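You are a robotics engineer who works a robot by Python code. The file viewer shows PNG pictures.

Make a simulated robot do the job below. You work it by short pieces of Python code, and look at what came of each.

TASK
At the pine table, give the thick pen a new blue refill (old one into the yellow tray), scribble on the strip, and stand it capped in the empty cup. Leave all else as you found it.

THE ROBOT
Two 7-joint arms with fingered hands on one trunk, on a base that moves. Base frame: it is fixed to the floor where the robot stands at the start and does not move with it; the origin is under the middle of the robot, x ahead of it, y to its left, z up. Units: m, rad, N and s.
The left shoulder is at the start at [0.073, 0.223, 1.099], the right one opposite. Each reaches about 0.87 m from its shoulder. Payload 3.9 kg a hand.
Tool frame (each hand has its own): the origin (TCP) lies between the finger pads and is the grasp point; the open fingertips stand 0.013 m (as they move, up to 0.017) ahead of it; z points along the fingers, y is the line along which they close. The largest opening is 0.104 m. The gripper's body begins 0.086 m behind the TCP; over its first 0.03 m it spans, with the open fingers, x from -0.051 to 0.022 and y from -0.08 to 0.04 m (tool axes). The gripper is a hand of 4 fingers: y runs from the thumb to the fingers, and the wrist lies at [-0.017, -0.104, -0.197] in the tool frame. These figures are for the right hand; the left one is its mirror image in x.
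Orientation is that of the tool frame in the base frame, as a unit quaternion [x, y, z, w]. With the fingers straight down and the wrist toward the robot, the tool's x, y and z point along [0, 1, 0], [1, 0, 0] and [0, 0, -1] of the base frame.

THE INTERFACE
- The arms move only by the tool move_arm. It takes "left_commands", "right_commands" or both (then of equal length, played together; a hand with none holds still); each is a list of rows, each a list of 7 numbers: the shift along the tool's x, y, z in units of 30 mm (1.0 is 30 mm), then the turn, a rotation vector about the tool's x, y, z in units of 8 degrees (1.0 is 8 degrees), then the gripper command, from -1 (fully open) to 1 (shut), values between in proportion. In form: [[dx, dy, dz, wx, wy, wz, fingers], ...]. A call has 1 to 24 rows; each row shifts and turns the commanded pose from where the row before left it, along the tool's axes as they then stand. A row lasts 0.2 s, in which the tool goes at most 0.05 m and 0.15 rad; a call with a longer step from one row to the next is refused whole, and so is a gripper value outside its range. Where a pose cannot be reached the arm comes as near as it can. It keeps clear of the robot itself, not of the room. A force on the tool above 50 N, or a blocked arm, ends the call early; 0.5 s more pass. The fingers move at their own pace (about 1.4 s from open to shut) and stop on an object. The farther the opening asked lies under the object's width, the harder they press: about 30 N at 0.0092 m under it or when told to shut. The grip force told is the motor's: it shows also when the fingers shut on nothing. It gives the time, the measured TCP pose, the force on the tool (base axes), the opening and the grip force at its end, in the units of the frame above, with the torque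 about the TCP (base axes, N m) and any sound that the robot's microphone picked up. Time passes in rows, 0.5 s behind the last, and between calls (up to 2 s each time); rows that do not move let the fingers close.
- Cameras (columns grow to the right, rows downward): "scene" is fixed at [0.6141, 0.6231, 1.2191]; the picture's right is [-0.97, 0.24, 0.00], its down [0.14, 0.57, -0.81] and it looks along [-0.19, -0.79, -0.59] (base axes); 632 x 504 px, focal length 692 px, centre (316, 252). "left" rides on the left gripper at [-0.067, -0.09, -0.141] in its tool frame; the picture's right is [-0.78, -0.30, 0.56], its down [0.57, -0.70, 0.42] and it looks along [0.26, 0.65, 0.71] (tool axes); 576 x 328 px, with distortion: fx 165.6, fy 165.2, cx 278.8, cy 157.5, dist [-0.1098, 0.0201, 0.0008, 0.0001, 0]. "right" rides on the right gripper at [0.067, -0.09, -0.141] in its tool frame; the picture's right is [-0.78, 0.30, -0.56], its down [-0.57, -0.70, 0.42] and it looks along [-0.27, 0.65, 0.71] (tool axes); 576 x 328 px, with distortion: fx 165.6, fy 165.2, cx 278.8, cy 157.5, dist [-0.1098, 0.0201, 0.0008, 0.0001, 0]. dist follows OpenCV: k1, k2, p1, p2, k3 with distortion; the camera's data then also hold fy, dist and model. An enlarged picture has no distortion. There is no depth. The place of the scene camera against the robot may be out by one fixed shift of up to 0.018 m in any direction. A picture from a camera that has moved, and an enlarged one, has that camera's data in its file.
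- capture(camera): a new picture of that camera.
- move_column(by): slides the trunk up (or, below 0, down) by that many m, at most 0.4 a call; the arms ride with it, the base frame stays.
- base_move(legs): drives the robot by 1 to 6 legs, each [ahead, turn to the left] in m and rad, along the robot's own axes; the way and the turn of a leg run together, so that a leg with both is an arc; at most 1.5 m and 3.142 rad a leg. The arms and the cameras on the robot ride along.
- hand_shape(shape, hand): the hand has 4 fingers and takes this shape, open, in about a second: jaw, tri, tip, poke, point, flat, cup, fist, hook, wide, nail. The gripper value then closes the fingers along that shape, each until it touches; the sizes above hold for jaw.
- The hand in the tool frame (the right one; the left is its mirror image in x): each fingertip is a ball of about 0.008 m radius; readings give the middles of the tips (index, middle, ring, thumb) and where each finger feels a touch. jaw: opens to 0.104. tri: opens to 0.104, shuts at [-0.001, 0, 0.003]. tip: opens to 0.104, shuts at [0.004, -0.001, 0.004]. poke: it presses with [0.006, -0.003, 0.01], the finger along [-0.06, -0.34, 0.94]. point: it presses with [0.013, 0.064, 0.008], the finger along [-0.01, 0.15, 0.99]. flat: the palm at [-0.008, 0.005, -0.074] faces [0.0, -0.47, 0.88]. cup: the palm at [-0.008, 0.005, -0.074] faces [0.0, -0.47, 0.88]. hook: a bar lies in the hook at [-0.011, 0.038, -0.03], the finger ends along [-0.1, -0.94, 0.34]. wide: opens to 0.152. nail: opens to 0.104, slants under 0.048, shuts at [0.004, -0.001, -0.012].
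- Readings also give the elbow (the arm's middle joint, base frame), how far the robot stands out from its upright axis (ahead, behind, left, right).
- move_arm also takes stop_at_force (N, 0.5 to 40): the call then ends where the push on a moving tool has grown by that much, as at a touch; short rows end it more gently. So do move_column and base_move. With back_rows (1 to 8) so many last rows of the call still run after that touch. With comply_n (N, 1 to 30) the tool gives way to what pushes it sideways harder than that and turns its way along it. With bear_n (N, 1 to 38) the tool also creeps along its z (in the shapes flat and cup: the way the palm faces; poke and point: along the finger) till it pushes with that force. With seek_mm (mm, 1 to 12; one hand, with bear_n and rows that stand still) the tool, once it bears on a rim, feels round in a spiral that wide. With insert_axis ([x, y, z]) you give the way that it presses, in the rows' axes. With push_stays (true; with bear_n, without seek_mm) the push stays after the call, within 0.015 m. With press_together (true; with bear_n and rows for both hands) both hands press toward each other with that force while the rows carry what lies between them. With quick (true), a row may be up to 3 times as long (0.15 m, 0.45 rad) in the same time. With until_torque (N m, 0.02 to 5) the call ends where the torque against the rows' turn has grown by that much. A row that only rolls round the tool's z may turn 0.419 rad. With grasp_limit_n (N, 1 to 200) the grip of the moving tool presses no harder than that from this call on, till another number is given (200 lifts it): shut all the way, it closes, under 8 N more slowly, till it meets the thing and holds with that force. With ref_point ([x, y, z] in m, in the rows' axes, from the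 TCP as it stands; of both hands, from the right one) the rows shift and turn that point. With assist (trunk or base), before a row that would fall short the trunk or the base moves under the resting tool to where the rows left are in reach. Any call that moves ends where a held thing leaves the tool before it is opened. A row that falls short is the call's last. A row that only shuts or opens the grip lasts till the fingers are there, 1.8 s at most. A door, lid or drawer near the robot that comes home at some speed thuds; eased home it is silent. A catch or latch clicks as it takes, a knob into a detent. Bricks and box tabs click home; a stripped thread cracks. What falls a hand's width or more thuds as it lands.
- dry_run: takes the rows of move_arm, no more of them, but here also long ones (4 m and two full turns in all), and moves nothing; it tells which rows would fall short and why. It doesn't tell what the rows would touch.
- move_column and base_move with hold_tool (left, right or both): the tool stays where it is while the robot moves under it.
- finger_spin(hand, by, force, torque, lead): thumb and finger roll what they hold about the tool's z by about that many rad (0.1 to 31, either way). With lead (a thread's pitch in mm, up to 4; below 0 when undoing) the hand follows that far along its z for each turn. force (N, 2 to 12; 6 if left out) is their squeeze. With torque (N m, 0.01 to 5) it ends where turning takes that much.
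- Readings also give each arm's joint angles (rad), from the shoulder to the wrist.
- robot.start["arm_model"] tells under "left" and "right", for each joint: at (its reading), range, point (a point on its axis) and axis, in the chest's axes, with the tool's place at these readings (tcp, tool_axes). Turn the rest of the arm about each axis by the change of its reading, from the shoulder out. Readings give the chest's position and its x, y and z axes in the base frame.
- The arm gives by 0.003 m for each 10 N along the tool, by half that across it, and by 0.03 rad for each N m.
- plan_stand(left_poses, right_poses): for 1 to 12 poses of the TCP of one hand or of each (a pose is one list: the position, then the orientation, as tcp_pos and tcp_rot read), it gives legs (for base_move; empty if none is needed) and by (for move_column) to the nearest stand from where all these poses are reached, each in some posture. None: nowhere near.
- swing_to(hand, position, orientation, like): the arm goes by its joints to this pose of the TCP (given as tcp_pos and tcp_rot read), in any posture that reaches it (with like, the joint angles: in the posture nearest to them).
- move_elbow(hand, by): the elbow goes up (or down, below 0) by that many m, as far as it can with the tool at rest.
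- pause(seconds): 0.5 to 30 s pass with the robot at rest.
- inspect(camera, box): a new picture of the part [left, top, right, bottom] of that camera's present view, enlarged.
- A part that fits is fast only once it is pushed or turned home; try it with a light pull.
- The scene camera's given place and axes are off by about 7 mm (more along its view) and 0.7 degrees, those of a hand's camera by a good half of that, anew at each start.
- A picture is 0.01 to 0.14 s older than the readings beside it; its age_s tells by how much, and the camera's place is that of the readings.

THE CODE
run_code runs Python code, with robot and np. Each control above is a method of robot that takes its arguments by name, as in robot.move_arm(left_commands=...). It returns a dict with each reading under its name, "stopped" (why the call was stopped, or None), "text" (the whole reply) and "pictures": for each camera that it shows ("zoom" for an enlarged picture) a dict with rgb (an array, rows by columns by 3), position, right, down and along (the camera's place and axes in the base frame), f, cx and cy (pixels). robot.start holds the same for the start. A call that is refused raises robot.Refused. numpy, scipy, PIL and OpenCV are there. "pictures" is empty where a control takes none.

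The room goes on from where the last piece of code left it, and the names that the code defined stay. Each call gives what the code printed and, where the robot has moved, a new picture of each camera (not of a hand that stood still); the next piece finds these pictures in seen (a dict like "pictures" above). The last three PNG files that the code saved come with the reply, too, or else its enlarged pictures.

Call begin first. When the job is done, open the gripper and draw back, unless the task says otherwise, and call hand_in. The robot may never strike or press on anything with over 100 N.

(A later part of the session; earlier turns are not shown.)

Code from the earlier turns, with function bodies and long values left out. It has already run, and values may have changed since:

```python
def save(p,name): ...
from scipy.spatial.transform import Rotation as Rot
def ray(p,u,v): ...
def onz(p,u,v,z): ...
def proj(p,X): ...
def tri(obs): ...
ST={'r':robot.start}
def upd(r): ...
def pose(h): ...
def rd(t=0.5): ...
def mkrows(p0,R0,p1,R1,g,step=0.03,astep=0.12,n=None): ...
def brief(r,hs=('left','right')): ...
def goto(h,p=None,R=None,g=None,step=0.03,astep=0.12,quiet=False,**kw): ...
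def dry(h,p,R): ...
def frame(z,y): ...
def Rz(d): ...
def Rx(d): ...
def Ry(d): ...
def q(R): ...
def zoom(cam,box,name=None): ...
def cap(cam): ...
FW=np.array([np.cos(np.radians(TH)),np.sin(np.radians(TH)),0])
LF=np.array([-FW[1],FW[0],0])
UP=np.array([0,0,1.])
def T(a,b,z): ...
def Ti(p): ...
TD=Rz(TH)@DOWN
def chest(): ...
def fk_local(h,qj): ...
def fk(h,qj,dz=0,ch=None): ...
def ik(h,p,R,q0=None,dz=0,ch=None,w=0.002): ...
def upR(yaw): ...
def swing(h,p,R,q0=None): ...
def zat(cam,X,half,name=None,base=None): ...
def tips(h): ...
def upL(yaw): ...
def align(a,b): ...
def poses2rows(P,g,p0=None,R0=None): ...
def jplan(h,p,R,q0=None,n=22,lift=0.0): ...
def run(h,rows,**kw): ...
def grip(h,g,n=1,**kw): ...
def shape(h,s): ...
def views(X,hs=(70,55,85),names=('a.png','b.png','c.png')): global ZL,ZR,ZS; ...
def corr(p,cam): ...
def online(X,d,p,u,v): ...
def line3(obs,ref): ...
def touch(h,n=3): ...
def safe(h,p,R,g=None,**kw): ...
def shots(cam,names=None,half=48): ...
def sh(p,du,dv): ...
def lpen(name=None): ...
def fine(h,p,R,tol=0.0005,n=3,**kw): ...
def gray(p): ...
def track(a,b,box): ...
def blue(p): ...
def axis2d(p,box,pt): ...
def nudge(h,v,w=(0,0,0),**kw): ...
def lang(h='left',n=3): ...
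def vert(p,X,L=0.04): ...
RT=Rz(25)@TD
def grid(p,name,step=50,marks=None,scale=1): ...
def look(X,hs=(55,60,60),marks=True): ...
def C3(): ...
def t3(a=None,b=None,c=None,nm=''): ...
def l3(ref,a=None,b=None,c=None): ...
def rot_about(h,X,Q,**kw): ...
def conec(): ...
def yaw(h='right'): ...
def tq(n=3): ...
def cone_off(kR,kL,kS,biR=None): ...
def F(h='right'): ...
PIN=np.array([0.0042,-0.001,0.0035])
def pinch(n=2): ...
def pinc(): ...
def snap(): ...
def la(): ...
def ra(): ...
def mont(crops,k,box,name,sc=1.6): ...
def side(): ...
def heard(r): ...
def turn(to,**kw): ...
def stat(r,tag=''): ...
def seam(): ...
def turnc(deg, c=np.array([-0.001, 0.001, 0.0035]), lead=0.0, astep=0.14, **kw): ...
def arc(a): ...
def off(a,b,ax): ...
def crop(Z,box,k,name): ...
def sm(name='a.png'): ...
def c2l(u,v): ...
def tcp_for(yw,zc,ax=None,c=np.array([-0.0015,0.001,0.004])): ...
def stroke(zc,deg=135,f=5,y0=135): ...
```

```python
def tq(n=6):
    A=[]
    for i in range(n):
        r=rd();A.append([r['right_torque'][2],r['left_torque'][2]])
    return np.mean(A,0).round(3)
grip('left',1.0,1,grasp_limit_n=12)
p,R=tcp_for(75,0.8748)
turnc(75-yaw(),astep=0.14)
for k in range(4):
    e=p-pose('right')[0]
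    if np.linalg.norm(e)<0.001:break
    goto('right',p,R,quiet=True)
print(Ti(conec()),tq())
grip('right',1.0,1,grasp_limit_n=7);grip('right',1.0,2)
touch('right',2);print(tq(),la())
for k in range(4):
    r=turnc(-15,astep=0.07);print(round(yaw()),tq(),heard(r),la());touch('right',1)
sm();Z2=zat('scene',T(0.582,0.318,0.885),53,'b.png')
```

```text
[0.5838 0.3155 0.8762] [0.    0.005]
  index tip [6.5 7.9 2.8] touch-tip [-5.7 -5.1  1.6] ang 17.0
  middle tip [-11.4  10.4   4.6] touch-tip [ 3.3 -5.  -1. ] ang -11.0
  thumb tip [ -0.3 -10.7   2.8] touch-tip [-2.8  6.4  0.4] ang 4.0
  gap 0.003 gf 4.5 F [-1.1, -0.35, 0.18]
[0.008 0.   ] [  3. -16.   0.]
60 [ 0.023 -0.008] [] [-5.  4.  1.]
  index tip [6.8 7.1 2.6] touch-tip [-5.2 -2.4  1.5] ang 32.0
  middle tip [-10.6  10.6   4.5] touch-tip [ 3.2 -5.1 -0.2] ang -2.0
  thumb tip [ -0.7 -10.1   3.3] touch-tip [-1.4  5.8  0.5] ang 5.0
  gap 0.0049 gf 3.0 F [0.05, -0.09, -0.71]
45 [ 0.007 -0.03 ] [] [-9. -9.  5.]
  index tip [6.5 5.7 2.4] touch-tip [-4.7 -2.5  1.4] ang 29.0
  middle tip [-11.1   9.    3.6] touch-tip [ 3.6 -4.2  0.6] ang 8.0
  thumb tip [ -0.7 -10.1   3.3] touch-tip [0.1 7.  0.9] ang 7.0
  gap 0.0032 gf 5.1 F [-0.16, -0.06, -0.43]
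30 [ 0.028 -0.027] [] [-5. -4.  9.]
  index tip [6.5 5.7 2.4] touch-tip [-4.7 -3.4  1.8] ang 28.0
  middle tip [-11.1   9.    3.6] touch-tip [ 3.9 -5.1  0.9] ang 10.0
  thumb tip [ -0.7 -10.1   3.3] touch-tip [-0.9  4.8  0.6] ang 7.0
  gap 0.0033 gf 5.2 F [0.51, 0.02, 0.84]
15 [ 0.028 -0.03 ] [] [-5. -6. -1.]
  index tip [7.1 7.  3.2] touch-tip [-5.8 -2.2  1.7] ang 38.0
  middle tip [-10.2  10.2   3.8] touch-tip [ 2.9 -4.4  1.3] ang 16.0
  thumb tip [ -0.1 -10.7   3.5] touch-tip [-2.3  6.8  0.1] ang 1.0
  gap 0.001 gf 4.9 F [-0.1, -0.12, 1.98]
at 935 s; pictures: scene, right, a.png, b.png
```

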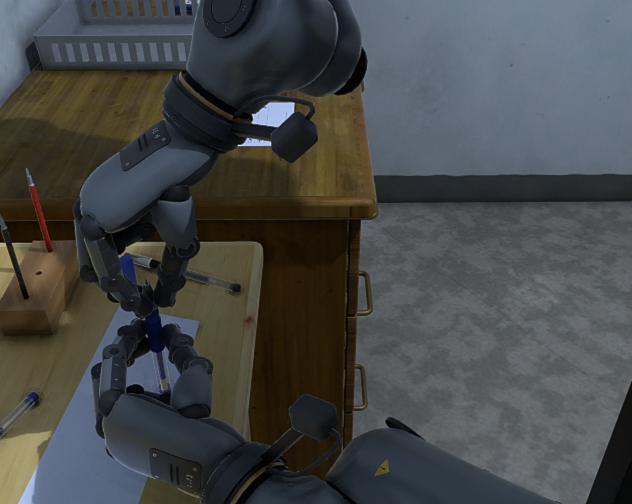

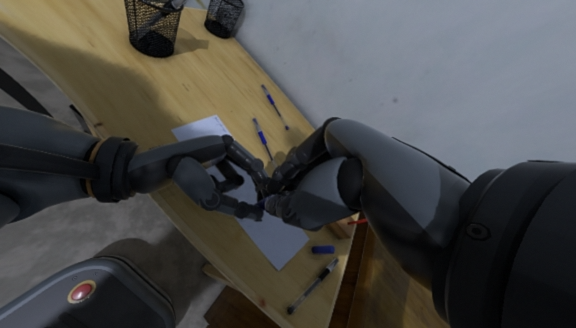

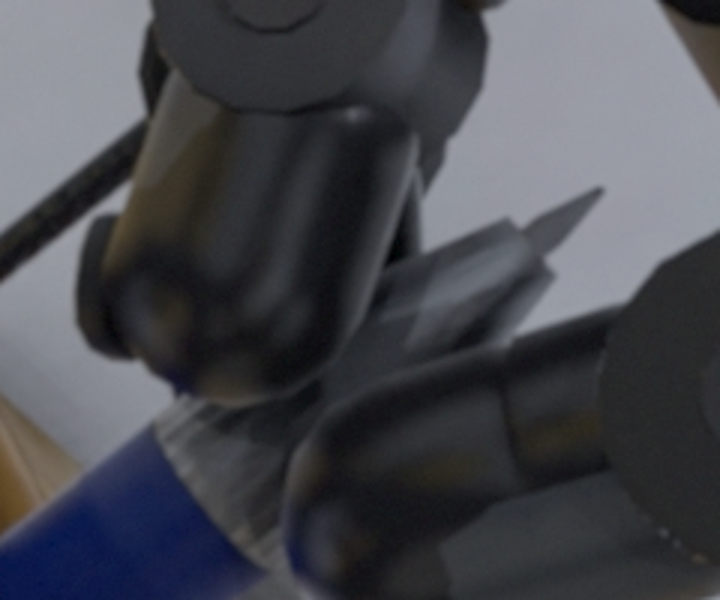

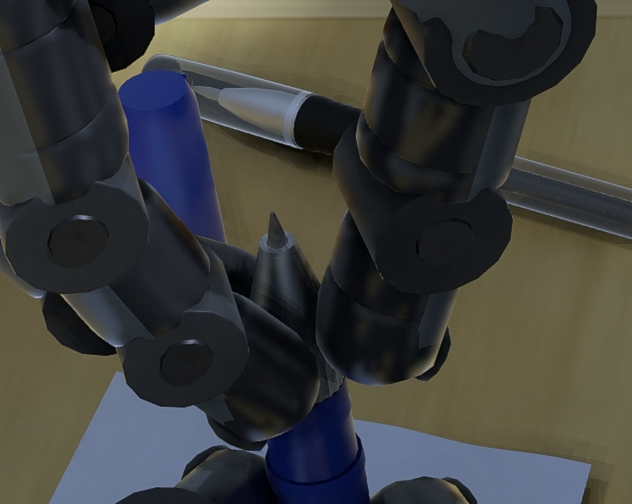

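```python
grip('right',0.55,3)
p,R=pose('right')
goto('right',p+0.05*UP,RT,step=0.01,quiet=True)
grip('left',1.0,1,grasp_limit_n=10)
shape('right','tip');grip('right',0.55,3)
pl,Rl=pose('left');print(Ti(pl),la())
Z=cap('right');save(Z,'a.png')
ZL=zat('left',T(0.584,0.314,0.83),95,'b.png');ZS=zat('scene',T(0.584,0.314,0.83),85,'c.png')
```

```text
[0.5835 0.317  0.8374] [ 3.  6. -5.]
at 942 s; pictures: scene, right, a.png, b.png, c.png
```

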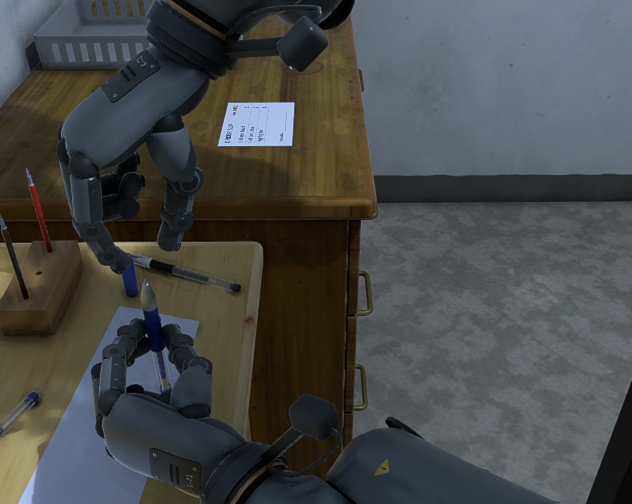

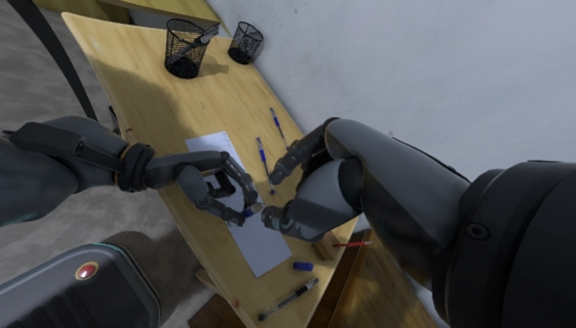

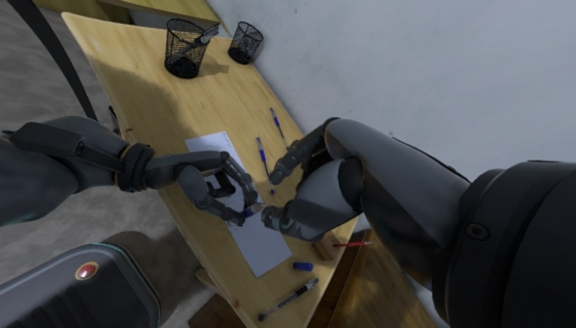

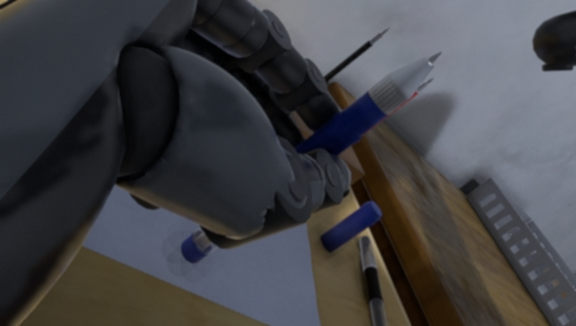

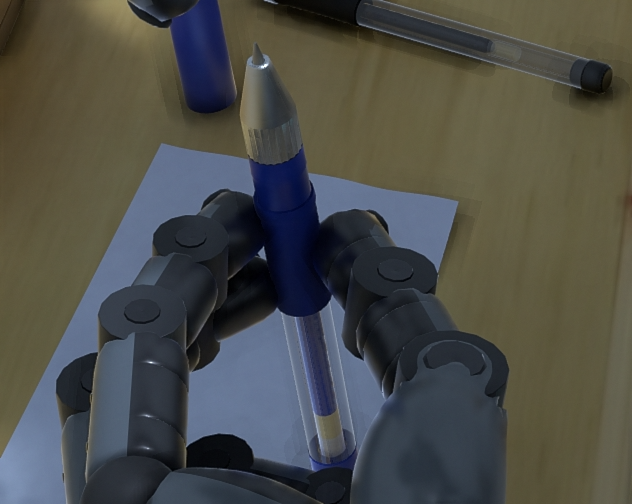

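```python
Zc=corr(ZS,'scene')
for nm,uv in (('near now',(458,201)),('far now',(160,144)),('near edge',(352,510)),('near was',(378,196)),('far was',(69,157)),('far edge now',(0,458)),('far edge was',(0,325))):
    print(nm,Ti(onz(Zc,*uv,0.745)))
STRIP0=[onz(Zc,378,196,0.745),onz(Zc,69,157,0.745)]
Xtip=t3(None,(441,53),(256,43),'tip');Xtail=t3(None,(189,252),(333,470),'tail')
print(Ti(Xtip-Xtail),np.linalg.norm(Xtip-Xtail))
```

```text
near now [0.5682 0.1942 0.745 ]
far now [0.6565 0.1674 0.745 ]
near edge [0.5815 0.307  0.745 ]
near was [0.5909 0.1915 0.745 ]
far was [0.6813 0.1724 0.745 ]
far edge now [0.6717 0.2877 0.745 ]
far edge was [0.6837 0.2404 0.745 ]
tip [0.5812 0.3182 0.8978] res [0.5 0.5] in right [-0.4  0.7 31.5]
tail [0.5815 0.3156 0.7699] res [1. 1.] in right [ -3.   -1.1 159.4]
[-0.0003  0.0026  0.1278] 0.1278567587249142
at 942 s; pictures: none, as the robot has not moved
```

```python
pl,Rl=pose('left')
dirp=(Xtip-Xtail)/np.linalg.norm(Xtip-Xtail)
goto('left',T(0.570,0.316,0.826),align(dirp,UP)@Rl,step=0.006,quiet=True)
pl,Rl=pose('left')
r=goto('left',pl-0.02*UP,Rl,step=0.0015,stop_at_force=2.5)
r=rd();print(r['left_mean force'],Ti(pose('left')[0]),la())
p,R=pose('right');safe('right',T(0.568,0.316,0.905),RT,quiet=True)
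look(T(0.568,0.316,0.868),(48,55,55))
```

```text
left p [0.6249 0.187  0.8174] q [ 0.541  0.46  -0.496  0.5  ] F [0.0, -0.1, 1.8] T [0.01, 0.0, -0.01] gap 0.0066 gf 9.8
STOPPED stopped in row 7 (left hand): the force on the tool changed by as much as was asked; the commanded pose now lies on the row's line, as far along as the tool got
  > left_touch: [[-0.0079, 0.0069, 0.0039], [0.0114, 0.0044, 0.004], -, [-0.0005, -0.0061, 0.0035]]
  err mm [ 0.9 -1.4 11.7] deg 0.19
[0.2, -0.09, 0.89] [0.5702 0.3157 0.8177] [ 4.  3. -2.]
at 946 s; pictures: scene, right, left, a.png, b.png, c.png
```

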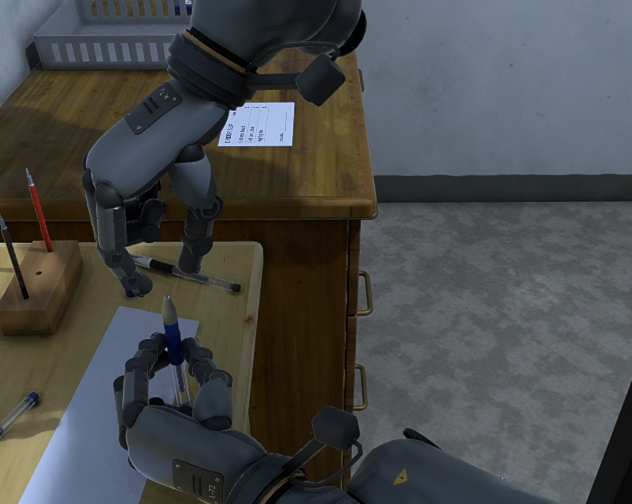

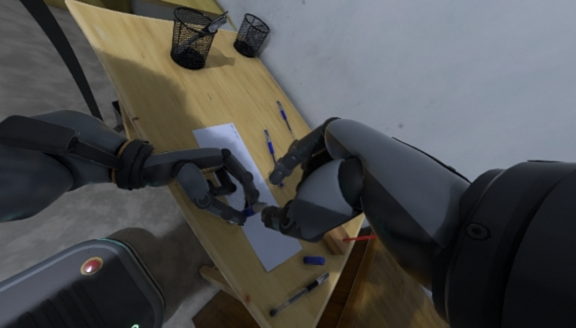

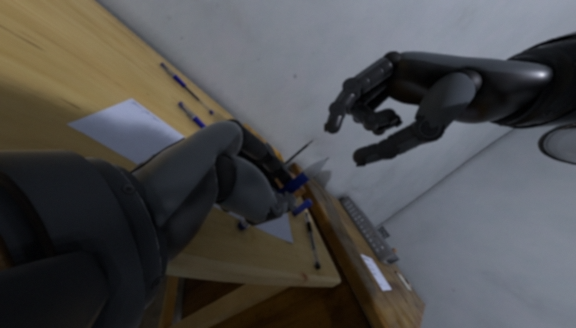

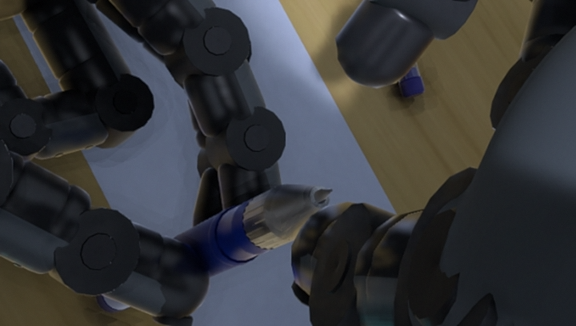

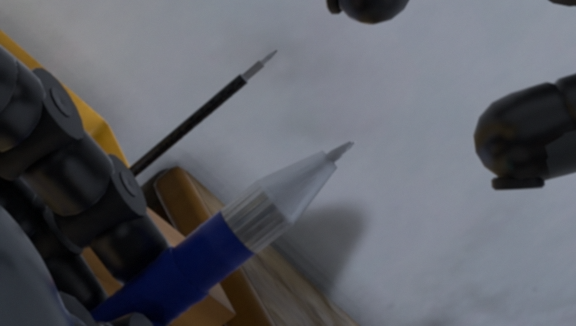

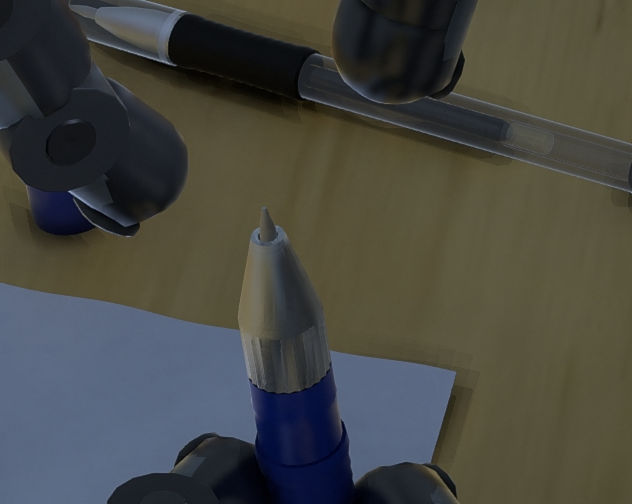

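```python
Xtip=t3((332,190),(353,142),(264,208),'tip')
Xk=t3((272,217),(255,218),(285,345),'knurl mid')
t3((376,47),(375,-10),(133,167),'index');t3((337,252),(514,138),(391,48),'thumb')
for k in range(4):
    f=np.mean([rd()['left_mean force'][2] for i in range(2)])
    print(f)
    if f>2.8:break
    nudge('left',-0.001*UP)
print(Ti(pose('left')[0]),la(),rd()['right_fingertips'])
```

```text
tip [0.5684 0.3117 0.8799] res [2.1 2.2 0.9] in right [-3.2 -2.3 25.9]
knurl mid [0.5682 0.3118 0.8549] res [2.5 2.4 0.6] in right [-3.2 -2.4 50.9]
index [0.5801 0.3302 0.9019] res [1.2 1.2 1.1] in right [ 8.8 16.2  4. ]
thumb [0.5492 0.3069 0.9021] res [2.7 2.8 0.2] in right [  0.7 -21.7   3.7]
0.87
2.5199999999999996
4.58
[0.5694 0.3161 0.8179] [4. 4. 0.] [[0.0081, 0.0186, 0.0042], [-0.0109, -0.0043, -0.0446], [-0.0295, -0.0066, -0.0535], [0.0, -0.0211, 0.0032]]
at 950 s; pictures: scene
```

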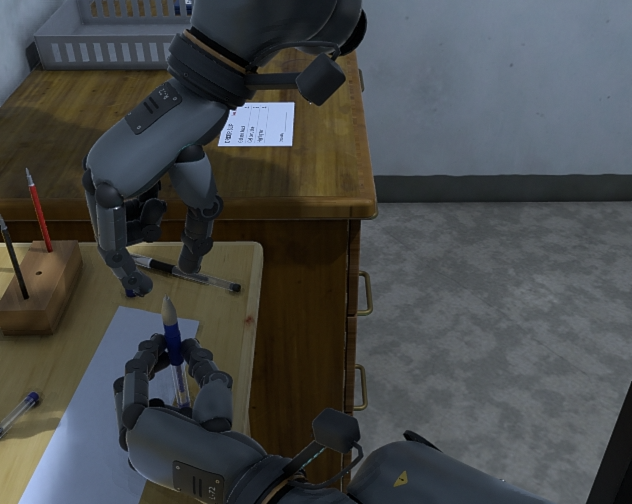

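```python
p,R=pose('right')
XK=p+R@np.array([-3.9,-0.9,50.8])/1000+0.0012*UP
print(PIN,Ti(XK))
PINm=np.array([0.0042,-0.001,0.0035])
R2_=Rz(60)@TD;pt=XK-R2_@PINm
safe('right',pt+0.04*UP,R2_,quiet=True)
goto('right',pt,R2_,step=0.008,quiet=True)
for k in range(3):
    if np.linalg.norm(pt-pose('right')[0])<0.001:break
    goto('right',pt,R2_,quiet=True)
print((pose('right')[0]-pt)*1000)
for k in range(5):
    grip('right',1.0,1,grasp_limit_n=4);grip('right',1.0,3)
    o=pinch(3);touch('right',2)
    if o is None:break
    s=(o[0]+o[1])/2
    if abs(s)<0.6: break
    grip('right',0.66,3)
    p,R=pose('right');ln=np.radians(o[3])
    nudge('right',R@(np.array([np.cos(ln),-np.sin(ln),0])*s*0.0013))
print(la())
look(XK,(48,55,55))
```

```text
[ 0.0042 -0.001   0.0035] [0.5697 0.3117 0.8564]
[0.7389 0.0832 0.1157]
side idx -0.4 thumb 1.6 D 22.8 line 24 mid (3.9 -2.1 4.0) Tz -12 F (-0.4 0.4 -2.1) gf 4.1
  index tip [8.5 9.1 3.7] touch-tip [-2.  -5.6  0.1] ang 1.0
  thumb tip [ -0.1 -12.3   3.8] touch-tip [ 2.9  4.9 -1. ] ang -12.0
  gap 0.0059 gf 4.0 F [0.07, 0.4, -0.31]
[-8.  5.  2.]
at 959 s; pictures: scene, right, a.png, b.png, c.png
```

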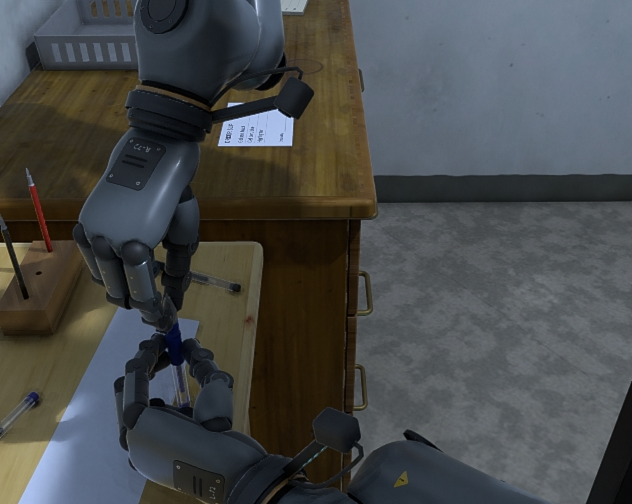

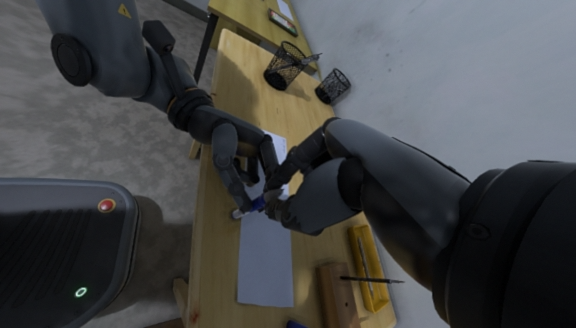

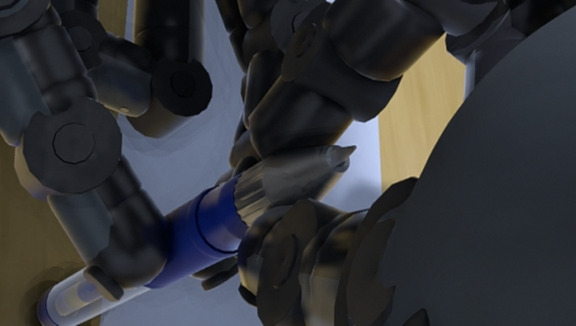

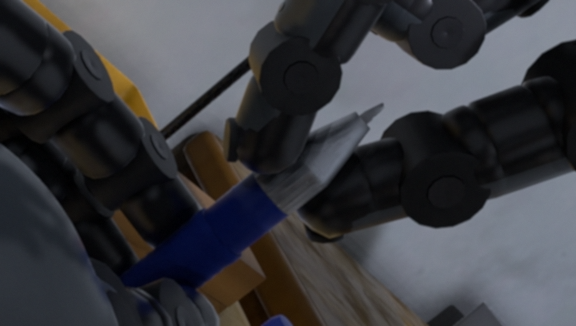

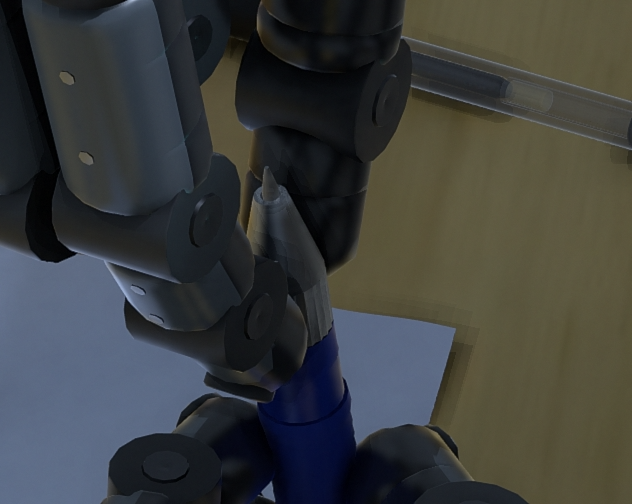

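```python
grip('left',1.0,2,grasp_limit_n=16);print(la())
grip('right',1.0,2,grasp_limit_n=10);pinch(2)
grip('right',1.0,2,grasp_limit_n=16);o=pinch(3);print(la())
for k in range(6):
    if o is None or abs(o[0]+o[1])/2>2.5 or np.abs(la()).max()>20:print('abort');break
    c=np.array(o[4:7])/1000
    r=turnc(-8,c=c,astep=0.05);print(round(yaw()),heard(r),r['stopped']);o=pinch(4);print('   ',la(),ST['r']['left_mean force'])
    if o is not None and o[7]>58:break
```

```text
[-7.  7.  2.]
side idx 0.2 thumb 0.4 D 22.1 line 18 mid (2.6 -2.4 2.9) Tz 2 F (-0.7 0.6 -1.6) gf 9.8
side idx -0.1 thumb 1.5 D 22.2 line 19 mid (3.6 -1.9 3.4) Tz 18 F (-0.3 0.1 -2.1) gf 11.5
[-6.  0.  7.]
52 [] None
side idx 1.9 thumb 1.9 D 21.6 line 20 mid (3.6 -2.2 3.2) Tz -12 F (1.4 -0.9 -2.0) gf 6.9
    [-5.  2.  2.] [-1.36, 1.19, 5.41]
44 [] None
side idx 2.2 thumb 2.1 D 20.3 line 24 mid (2.8 -2.2 3.0) Tz -15 F (2.2 -1.4 -2.6) gf 16.2
    [-1. -7.  2.] [-2.54, 1.68, 5.39]
36 [] None
side idx 2.7 thumb 3.1 D 18.2 line 24 mid (3.1 -1.2 3.3) Tz 48 F (2.0 -1.6 -2.5) gf 16.0
    [ 0. -4.  1.] [-2.59, 2.03, 5.54]
abort
at 972 s; pictures: scene, right
```

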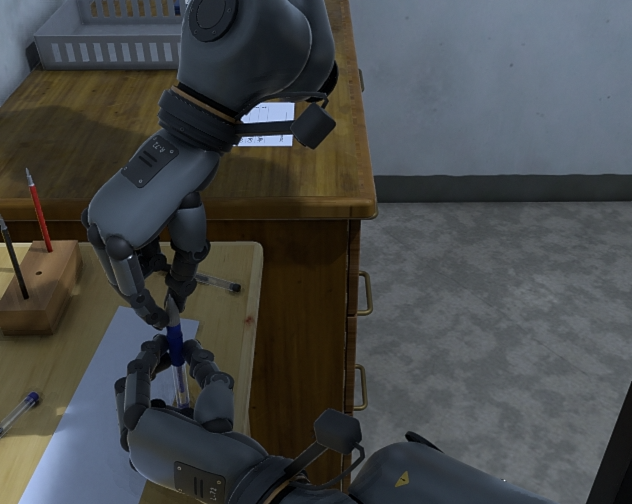

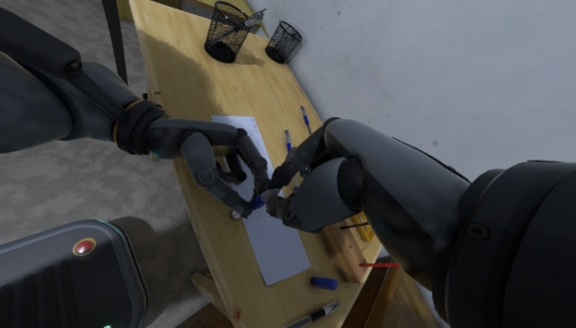

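```python
grip('right',0.6,2,grasp_limit_n=4)
grip('left',1.0,1,grasp_limit_n=12);print(la(),ST['r']['left_mean force'])
def centre(yw,bias=0.0,dz=0.0):
    global XK
    R2_=Rz(yw)@TD;pt=XK+dz*UP-R2_@PINm
    goto('right',pt,R2_,step=0.008,quiet=True)
    for k in range(3):
        if np.linalg.norm(pt-pose('right')[0])<0.001:break
        goto('right',pt,R2_,quiet=True)
    for k in range(6):
        grip('right',1.0,1,grasp_limit_n=4);grip('right',1.0,3)
        o=pinch(4)
        if o is None:return None
        s=(o[0]+o[1])/2-bias
        if abs(s)<0.5: return o
        grip('right',0.66,3)
        p,R=pose('right');ln=np.radians(o[3])
        nudge('right',R@(np.array([np.cos(ln),-np.sin(ln),0])*np.sign(s)*max(abs(s)*0.0013,0.0009)))
    return None
o=centre(60,-0.5,0.0005);touch('right',2)
look(XK,(48,55,55))
```

```text
[  3. -14.   5.] [0.0, 0.03, 3.66]
side idx -1.2 thumb 1.6 D 22.6 line 20 mid (3.5 -1.1 3.3) Tz -4 F (-0.5 -0.7 -1.8) gf 4.4
side idx -0.4 thumb 0.7 D 23.5 line 21 mid (3.3 -2.0 3.2) Tz 20 F (-0.3 0.2 -2.1) gf 3.4
side idx -0.4 thumb -0.5 D 23.6 line 20 mid (3.1 -2.2 3.4) Tz 3 F (-0.1 0.1 -1.6) gf 3.8
  index tip [7.1 8.9 4.1] touch-tip [-2.2 -5.  -0.3] ang -3.0
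  thumb tip [ -1.  -13.3   2.8] touch-tip [2.  6.  0.1] ang 0.0
  gap 0.0048 gf 4.6 F [-0.29, -0.16, 0.15]
at 995 s; pictures: scene, right, a.png, b.png, c.png
```

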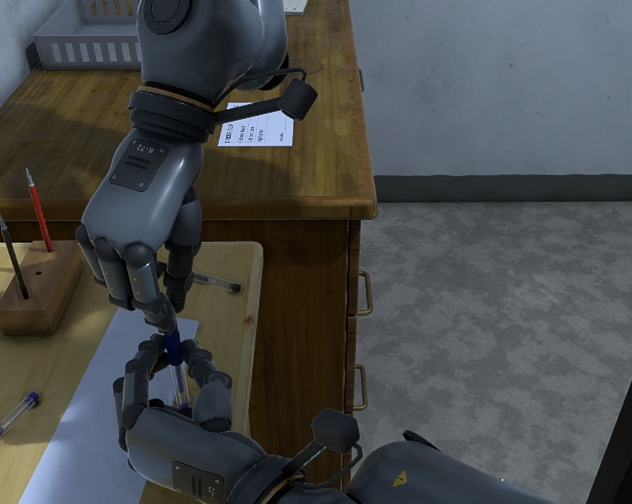

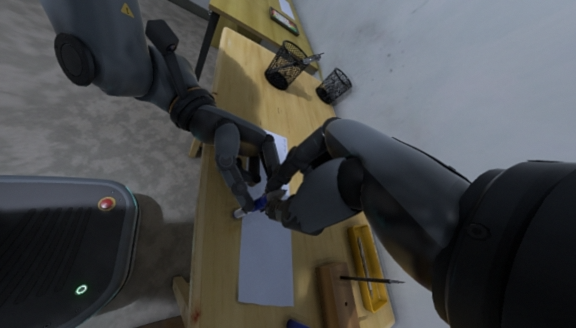

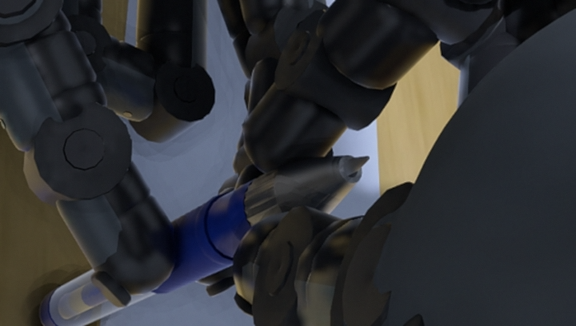

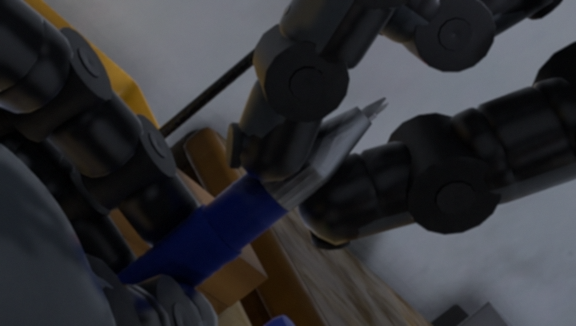

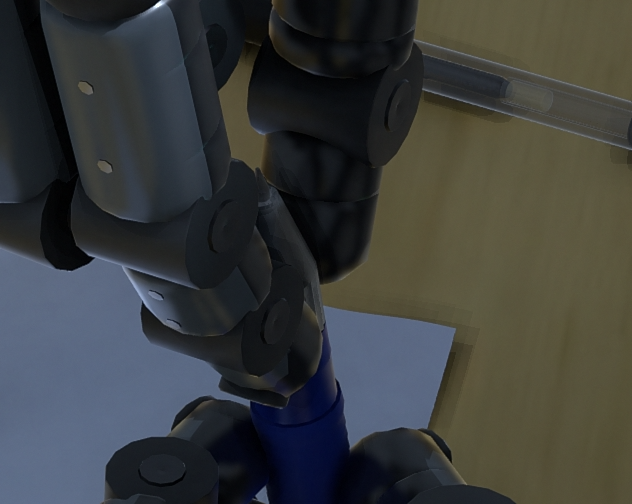

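```python
grip('left',1.0,1,grasp_limit_n=17)
c=np.array(o[4:7])/1000
r=grip('right',1.0,2,grasp_limit_n=16);print(side(),r['right_grip_force'])
r=turnc(-20,c=c,astep=0.12);print(round(yaw()),heard(r),r['stopped'],side(),r['right_torque'],r['left_torque'],r['right_grip_force'])
s=side()
if abs(s[0]+s[1])/2<2.5:
    r=turnc(-16,c=c,astep=0.12);print(round(yaw()),heard(r),r['stopped'],side(),r['right_torque'],r['left_torque'],r['right_grip_force'])
o2=pinch(3)
grip('right',0.6,2,grasp_limit_n=4)
grip('left',1.0,1,grasp_limit_n=11);print(la(),ST['r']['left_mean force'])
look(XK,(48,55,55))
```

```text
[ 0.1  0.7 22. ] 16.2
40 [] None [-1.3 -3.4 19.5] [0.02, -0.01, 0.0] [-0.01, 0.04, 0.03] 12.2
24 [] None [-1.8 -2.1 18.9] [0.01, 0.02, 0.07] [0.03, 0.04, -0.02] 8.1
contact lost None
[-5.  2. -3.] [-0.51, 0.17, 2.85]
at 1001 s; pictures: scene, right, a.png, b.png, c.png
```

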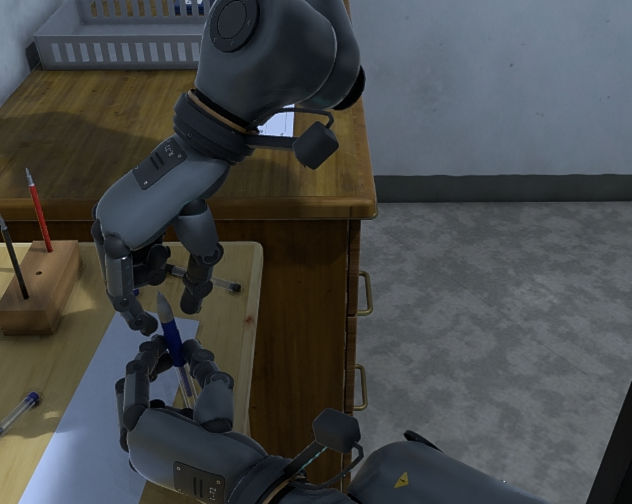

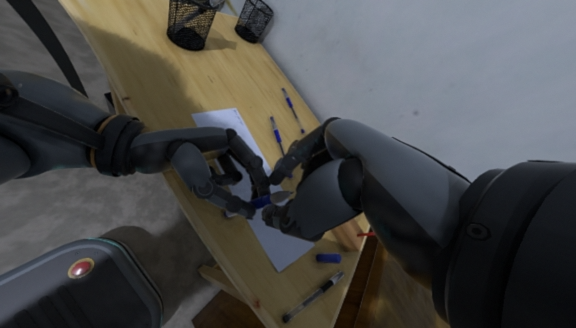

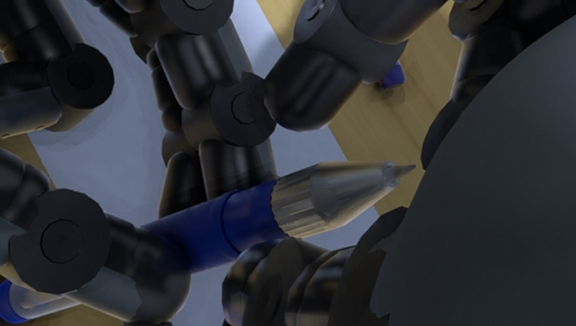

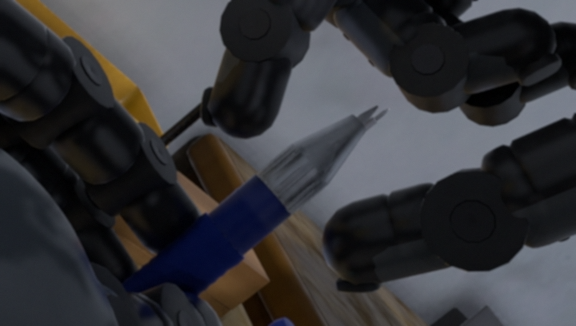

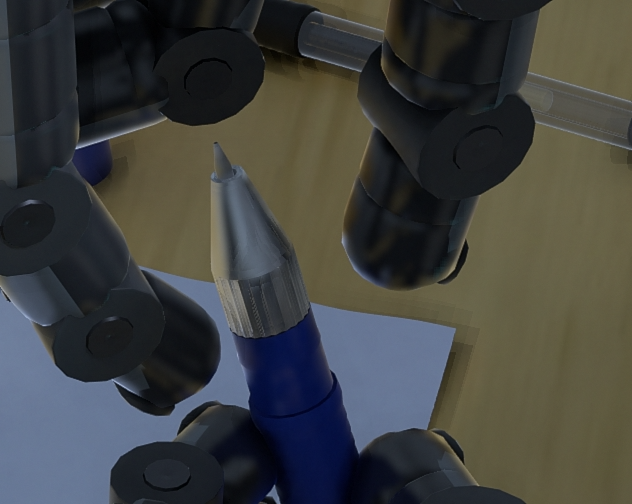

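```python
p,R=pose('right')
goto('right',p+0.045*UP,R,step=0.01,quiet=True)
touch('left',4)
ZR=zat('right',T(0.572,0.31,0.84),60,'a.png');ZL=zat('left',T(0.572,0.314,0.815),100,'b.png');ZS=zat('scene',T(0.572,0.314,0.82),85,'c.png')
```

```text
index tip [-8.  13.4  3.9] touch-tip [-1.1 -5.3  0.1] ang 2.0
  middle tip [10.9 10.6  3. ] touch-tip [-1.3 -6.8  0.1] ang 0.0
  thumb tip [  0.5 -11.9   3.2] touch-tip [ 0.3  5.2 -0.2] ang -3.0
  gap 0.0057 gf 10.9 F [-1.05, 0.78, 3.14]
at 1004 s; pictures: scene, right, a.png, b.png, c.png
```

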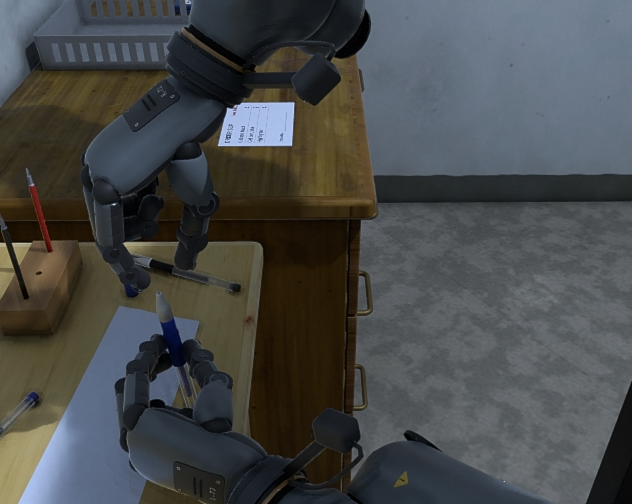

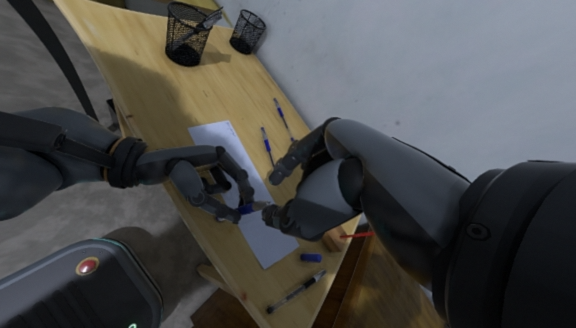

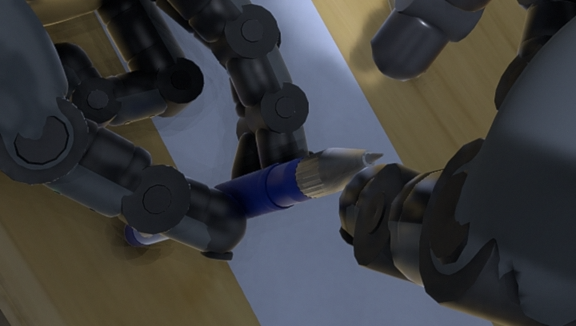

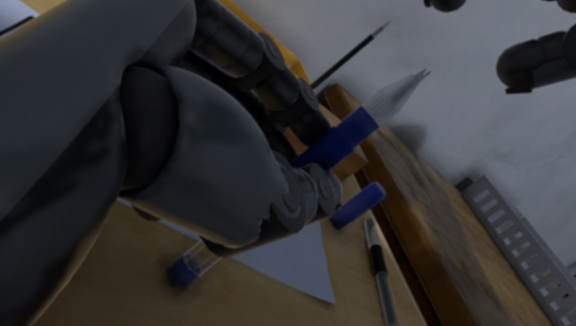

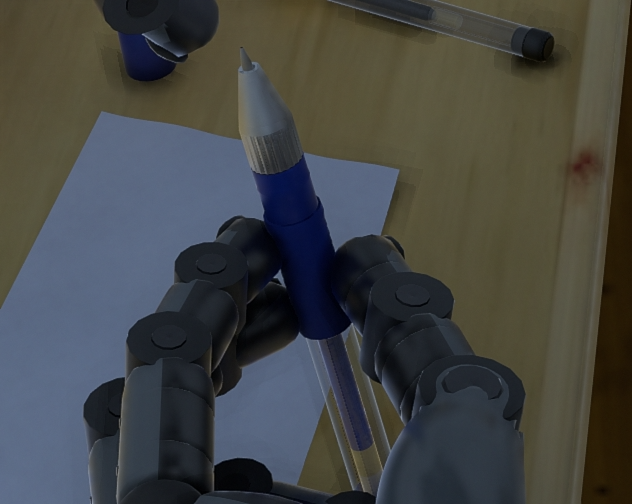

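```python
p,R=pose('right')
safe('right',T(0.60,0.22,0.93),RT,quiet=True)
pl,Rl=pose('left')
goto('left',pl+0.02*UP,Rl,step=0.004,quiet=True)
touch('left',4)
ZR=zat('right',T(0.572,0.31,0.84),90,'a.png');ZL=zat('left',T(0.572,0.314,0.835),100,'b.png');ZS=zat('scene',T(0.572,0.314,0.835),95,'c.png')
```

```text
index tip [-8.3 12.6  3.5] touch-tip [ 0.1 -6.  -0.6] ang -6.0
  middle tip [10.7 11.2  4.1] touch-tip [ 0.5 -5.1  0. ] ang 0.0
  thumb tip [  0.6 -12.1   2.2] touch-tip [-0.4  6.5  1. ] ang 9.0
  gap 0.0079 gf 11.8 F [0.24, -0.56, 0.03]
at 1009 s; pictures: scene, right, left, a.png, b.png, c.png
```

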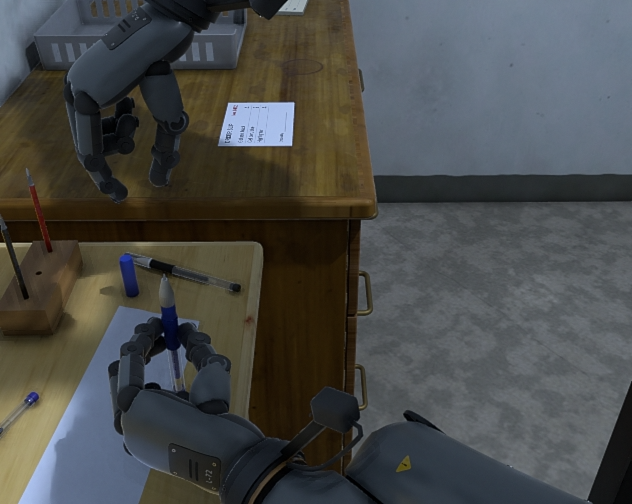

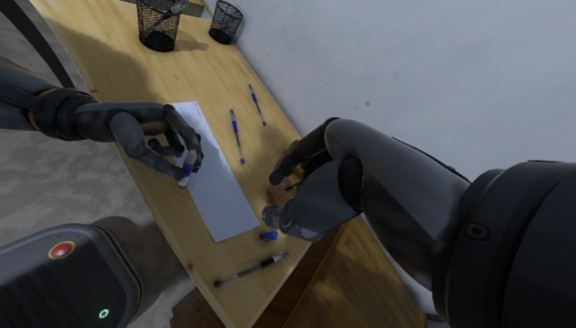

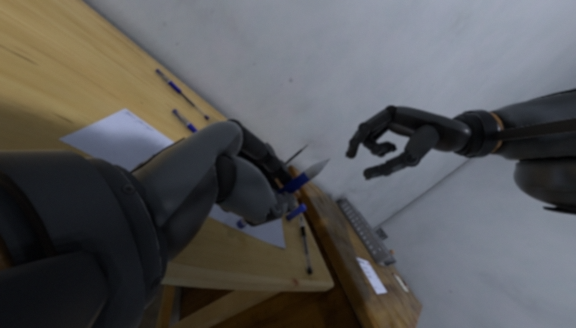

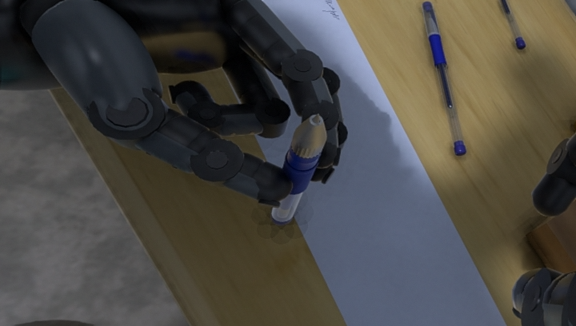

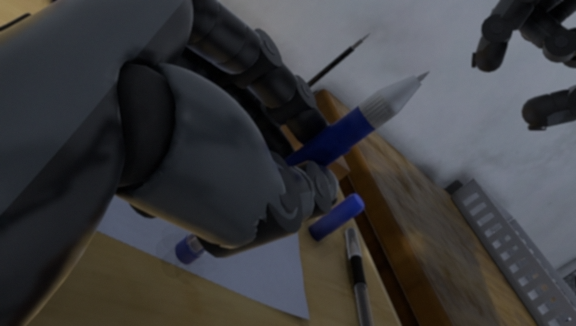

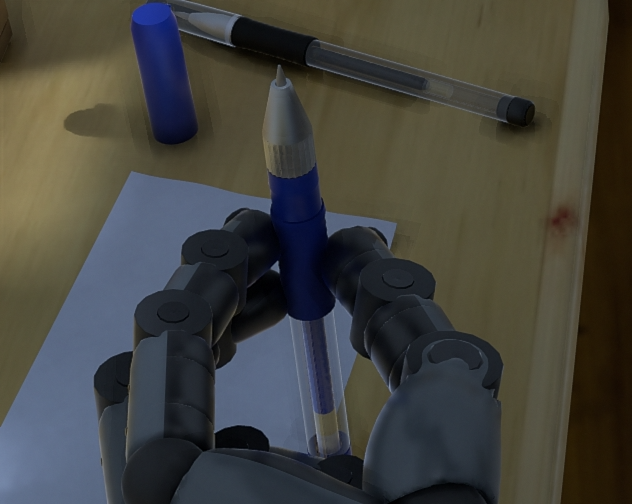

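```python
Xtip=t3((319,115),(429,72),(280,65),'tip');Xtail=t3((282,217),(184,253),(332,462),'tail')
Xtip2=t3(None,(429,72),(280,65),'tip');Xtail2=t3(None,(184,253),(332,462),'tail')
pl,Rl=pose('left')
for a,b in ((Xtip,Xtail),(Xtip2,Xtail2)):
    print((Rl.T@(a-pl)*1000).round(1),(Rl.T@(b-pl)*1000).round(1),Ti((a-b)/np.linalg.norm(a-b)))
TIPL=np.array([-0.0620,-0.0005,0.0035])
print(robot.start['arm_model']['left'])
print(ST['r']['left_joint angles'])
```

```text
tip [0.5667 0.3134 0.8979] res [1.5 1.5 0.9] in right [99.5  8.7 31.7]
tail [0.5695 0.3138 0.7673] res [3.1 2.7 0.5] in right [ 98.1  11.2 162.3]
tip [0.5675 0.3136 0.8984] res [0.9 0.9] in right [99.3  9.5 31.3]
tail [0.5687 0.3184 0.7719] res [0.1 0.1] in right [102.7  12.4 157.7]
[-62.1   0.7   0.8] [68.3 -7.3  1.8] [-0.021  -0.0031  0.9998]
[-62.5   1.5   0.7] [63.7 -7.1 -2.9] [-0.0097 -0.0381  0.9992]
{'at': [0.14608, -0.12182, 0.11153, 2.50909, -0.08186, -1.98758, -0.15411], 'range': [[-1.15192, 2.96706], [-0.40143, 2.56563], [-2.56563, 2.56563], [0.03491, 2.51327], [-2.86234, 2.86234], [-2.00713, 2.00713], [-3.00197, 3.00197]], 'point': [[0.0698, 0.1535, 0.0001], [0.0728, 0.223, 0.0003], [0.0844, 0.2122, -0.085], [0.1408, 0.1891, -0.2803], [0.219, 0.2038, -0.2], [0.3222, 0.2971, -0.0048], [0.3553, 0.2971, -0.0487]], 'axis': [[0.0, -0.9553, -0.2955], [0.9893, -0.043, 0.1392], [-0.133, 0.1243, 0.9833], [0.0509, -0.9899, 0.1321], [-0.4779, -0.1403, -0.8671], [0.1225, -0.9882, 0.0924], [-0.602, 0.0, 0.7985]], 'slides': [False, False, False, False, False, False, False], 'tcp': [0.4267, 0.2803, -0.2013], 'tool_axes': [[0.0001, 1.0, 0.0], [1.0, -0.0001, 0.0002], [0.0002, 0.0, -1.0]]}
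[0.169, 0.749, -1.269, 1.648, 0.99, 0.693, 1.038]
at 1009 s; pictures: none, as the robot has not moved
```

```python
TIPL=np.array([-0.0623,0.001,0.001])
def wr(psi,th,ph=0):
    h=np.cos(np.radians(psi))*FW+np.sin(np.radians(psi))*LF
    R=np.c_[UP,np.cross(h,UP),h]
    y=R[:,1];R=Rot.from_rotvec(-y*np.radians(th)).as_matrix()@R
    if R[2,2]>0:R=Rot.from_rotvec(2*y*np.radians(th)).as_matrix()@R
    return R@Rot.from_euler('z',ph,degrees=True).as_matrix()
XW=T(0.645,0.36,0.746)
seeds=[np.array(ST['r']['left_joint angles']),np.array([0.9,1.2,-1.3,1.9,-1.0,-0.7,-0.5]),np.array([0.9,1.2,-1.3,1.9,1.5,-0.7,-0.5]),np.array([0.5,1.5,-1.3,1.7,-2.0,0.5,1.0]),np.array([0.5,1.5,-1.3,1.7,0.5,-1.0,-1.5]),np.array([0.5,1.0,-1.3,1.7,1.0,0.7,-2.0])]
for th in (25,35):
  for psi in (-110,-90,-70,-50,-30,-10,10):
    R=wr(psi,th);p=XW-R@TIPL
    camz=(p+R@np.array([-0.067,-0.09,-0.141]));w=p+R@np.array([0.017,-0.104,-0.197])
    out=[]
    for s in seeds:
        x,e,m,el=ik('left',p,R,s)
        if e<0.003 and not any(np.abs(x-o[0]).max()<0.3 for o in out):out.append((x,m,el))
    print(th,psi,'cam',Ti(camz).round(2),'wrist',Ti(w).round(2))
    for x,m,el in out:print('     ',x.round(2),round(m,2),el.round(2))
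```

```text
25 -110 cam [0.78 0.45 0.8 ] wrist [0.79 0.46 0.9 ]
25 -90 cam [0.74 0.49 0.8 ] wrist [0.75 0.51 0.9 ]
      [ 1.01  0.23 -2.55  0.29  0.46  1.71 -0.74] 0.02 [0.47 0.54 1.11]
25 -70 cam [0.69 0.51 0.8 ] wrist [0.69 0.53 0.9 ]
      [ 0.76  0.59 -1.46  0.81 -0.4   1.27 -0.45] 0.74 [0.43 0.64 1.1 ]
25 -50 cam [0.63 0.52 0.8 ] wrist [0.63 0.54 0.9 ]
      [ 0.56  0.74 -1.28  1.16 -0.39  0.86 -0.37] 1.13 [0.38 0.68 1.09]
      [ 0.7   0.79 -1.54  1.23 -0.09  0.8  -0.52] 1.03 [0.4  0.69 1.11]
      [ 0.38  0.6  -0.89  1.08 -0.83  1.01 -0.19] 1.0 [0.35 0.66 1.05]
      [ 0.21  0.4  -0.4   1.44  1.69 -1.2  -2.83] 0.17 [0.31 0.62 1.02]
25 -30 cam [0.58 0.5  0.8 ] wrist [0.57 0.52 0.9 ]
      [ 0.35  0.78 -1.15  1.43 -0.28  0.45 -0.44] 1.08 [0.33 0.7  1.07]
      [ 0.58  0.89 -1.48  1.57  0.41  0.37 -0.93] 0.94 [0.37 0.72 1.11]
      [ 0.14  0.56 -0.72  1.31 -0.96  0.67 -0.06] 0.96 [0.28 0.66 1.02]
25 -10 cam [0.53 0.47 0.8 ] wrist [0.52 0.49 0.9 ]
      [ 0.06  0.61 -0.89  1.57 -0.35  0.12 -0.51] 0.95 [0.25 0.67 1.03]
      [ 0.08  0.66 -0.92  1.72  0.42 -0.02 -1.25] 0.8 [0.26 0.68 1.03]
      [ 0.75  0.88 -1.6   1.46 -1.88 -0.42  1.7 ] 0.97 [0.41 0.71 1.14]
25 10 cam [0.5  0.43 0.8 ] wrist [0.48 0.44 0.9 ]
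      [ 0.31  0.73 -1.21  1.53 -1.33 -0.46  0.87] 0.99 [0.32 0.69 1.06]
      [-0.23  0.19 -0.61  1.64 -0.24 -0.13 -1.02] 0.59 [0.17 0.56 0.99]
      [ 0.86  0.81 -1.7   1.85  2.43  0.86 -2.44] 0.43 [0.43 0.69 1.15]
35 -110 cam [0.77 0.44 0.82] wrist [0.78 0.43 0.92]
35 -90 cam [0.74 0.48 0.82] wrist [0.75 0.48 0.92]
      [ 0.98  0.31 -1.86  0.4  -0.31  1.58 -0.49] 0.36 [0.47 0.55 1.12]
35 -70 cam [0.69 0.5  0.82] wrist [0.7  0.51 0.92]
      [ 0.81  0.58 -1.47  0.85 -0.52  1.2  -0.24] 0.8 [0.44 0.63 1.11]
      [ 0.54  0.43 -0.64  1.17  1.79 -1.42 -2.85] 0.15 [0.4  0.62 1.06]
35 -50 cam [0.64 0.51 0.82] wrist [0.65 0.52 0.92]
      [ 0.65  0.73 -1.33  1.15 -0.52  0.82 -0.1 ] 1.12 [0.4  0.68 1.1 ]
      [ 0.47  0.61 -0.96  1.08 -0.93  0.97  0.05] 1.01 [0.37 0.66 1.06]
      [ 0.32  0.47 -0.55  1.45  1.65 -1.13 -2.6 ] 0.4 [0.34 0.64 1.03]
35 -30 cam [0.59 0.5  0.82] wrist [0.6  0.51 0.92]
      [ 0.51  0.8  -1.27  1.4  -0.41  0.41 -0.09] 1.11 [0.36 0.7  1.09]
      [ 0.74  0.88 -1.61  1.56  0.35  0.3  -0.66] 0.96 [0.4  0.71 1.14]
      [ 0.28  0.62 -0.83  1.3  -1.06  0.64  0.25] 1.02 [0.32 0.67 1.04]
      [ 0.21  0.6  -0.67  1.67  1.54 -0.68 -2.29] 0.71 [0.3  0.67 1.04]
35 -10 cam [0.54 0.47 0.82] wrist [0.55 0.48 0.92]
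      [ 0.29  0.75 -1.1   1.57 -0.34  0.02 -0.18] 0.94 [0.31 0.7  1.06]
      [ 0.22  0.72 -1.01  1.73  0.49 -0.16 -1.07] 0.78 [0.3  0.69 1.05]
      [ 0.9   0.88 -1.7   1.46 -1.86 -0.29  1.91] 0.87 [0.43 0.7  1.16]
35 10 cam [0.51 0.43 0.82] wrist [0.51 0.44 0.92]
      [ 0.13  0.61 -0.97  1.58 -0.75 -0.28  0.18] 0.93 [0.27 0.67 1.03]
      [-0.06  0.39 -0.75  1.66 -0.23 -0.29 -0.63] 0.8 [0.22 0.62 1.  ]
      [ 0.36  0.76 -1.23  1.57 -0.95 -0.38  0.67] 0.95 [0.33 0.7  1.07]
      [-0.11  0.3  -0.68  1.7  -0.04 -0.33 -0.93] 0.71 [0.21 0.59 0.99]
at 1009 s; pictures: none, as the robot has not moved
```

```python
grip('left',1.0,1,grasp_limit_n=11)
pl,Rl=pose('left');RLUP=Rl.copy()
safe('left',T(0.58,0.34,0.93),Rl,step=0.015,quiet=True)
safe('left',T(0.58,0.44,0.97),Rl,step=0.015,quiet=True)
print(la())
safe('right',T(0.63,0.24,0.90),Rz(10)@TD,quiet=True)
ZR=zat('right',T(0.64,0.33,0.745),110,'a.png');ZS=zat('scene',T(0.64,0.3,0.745),150,'b.png')
```

```text
[-5. -2.  1.]
at 1014 s; pictures: scene, right, left, a.png, b.png
```

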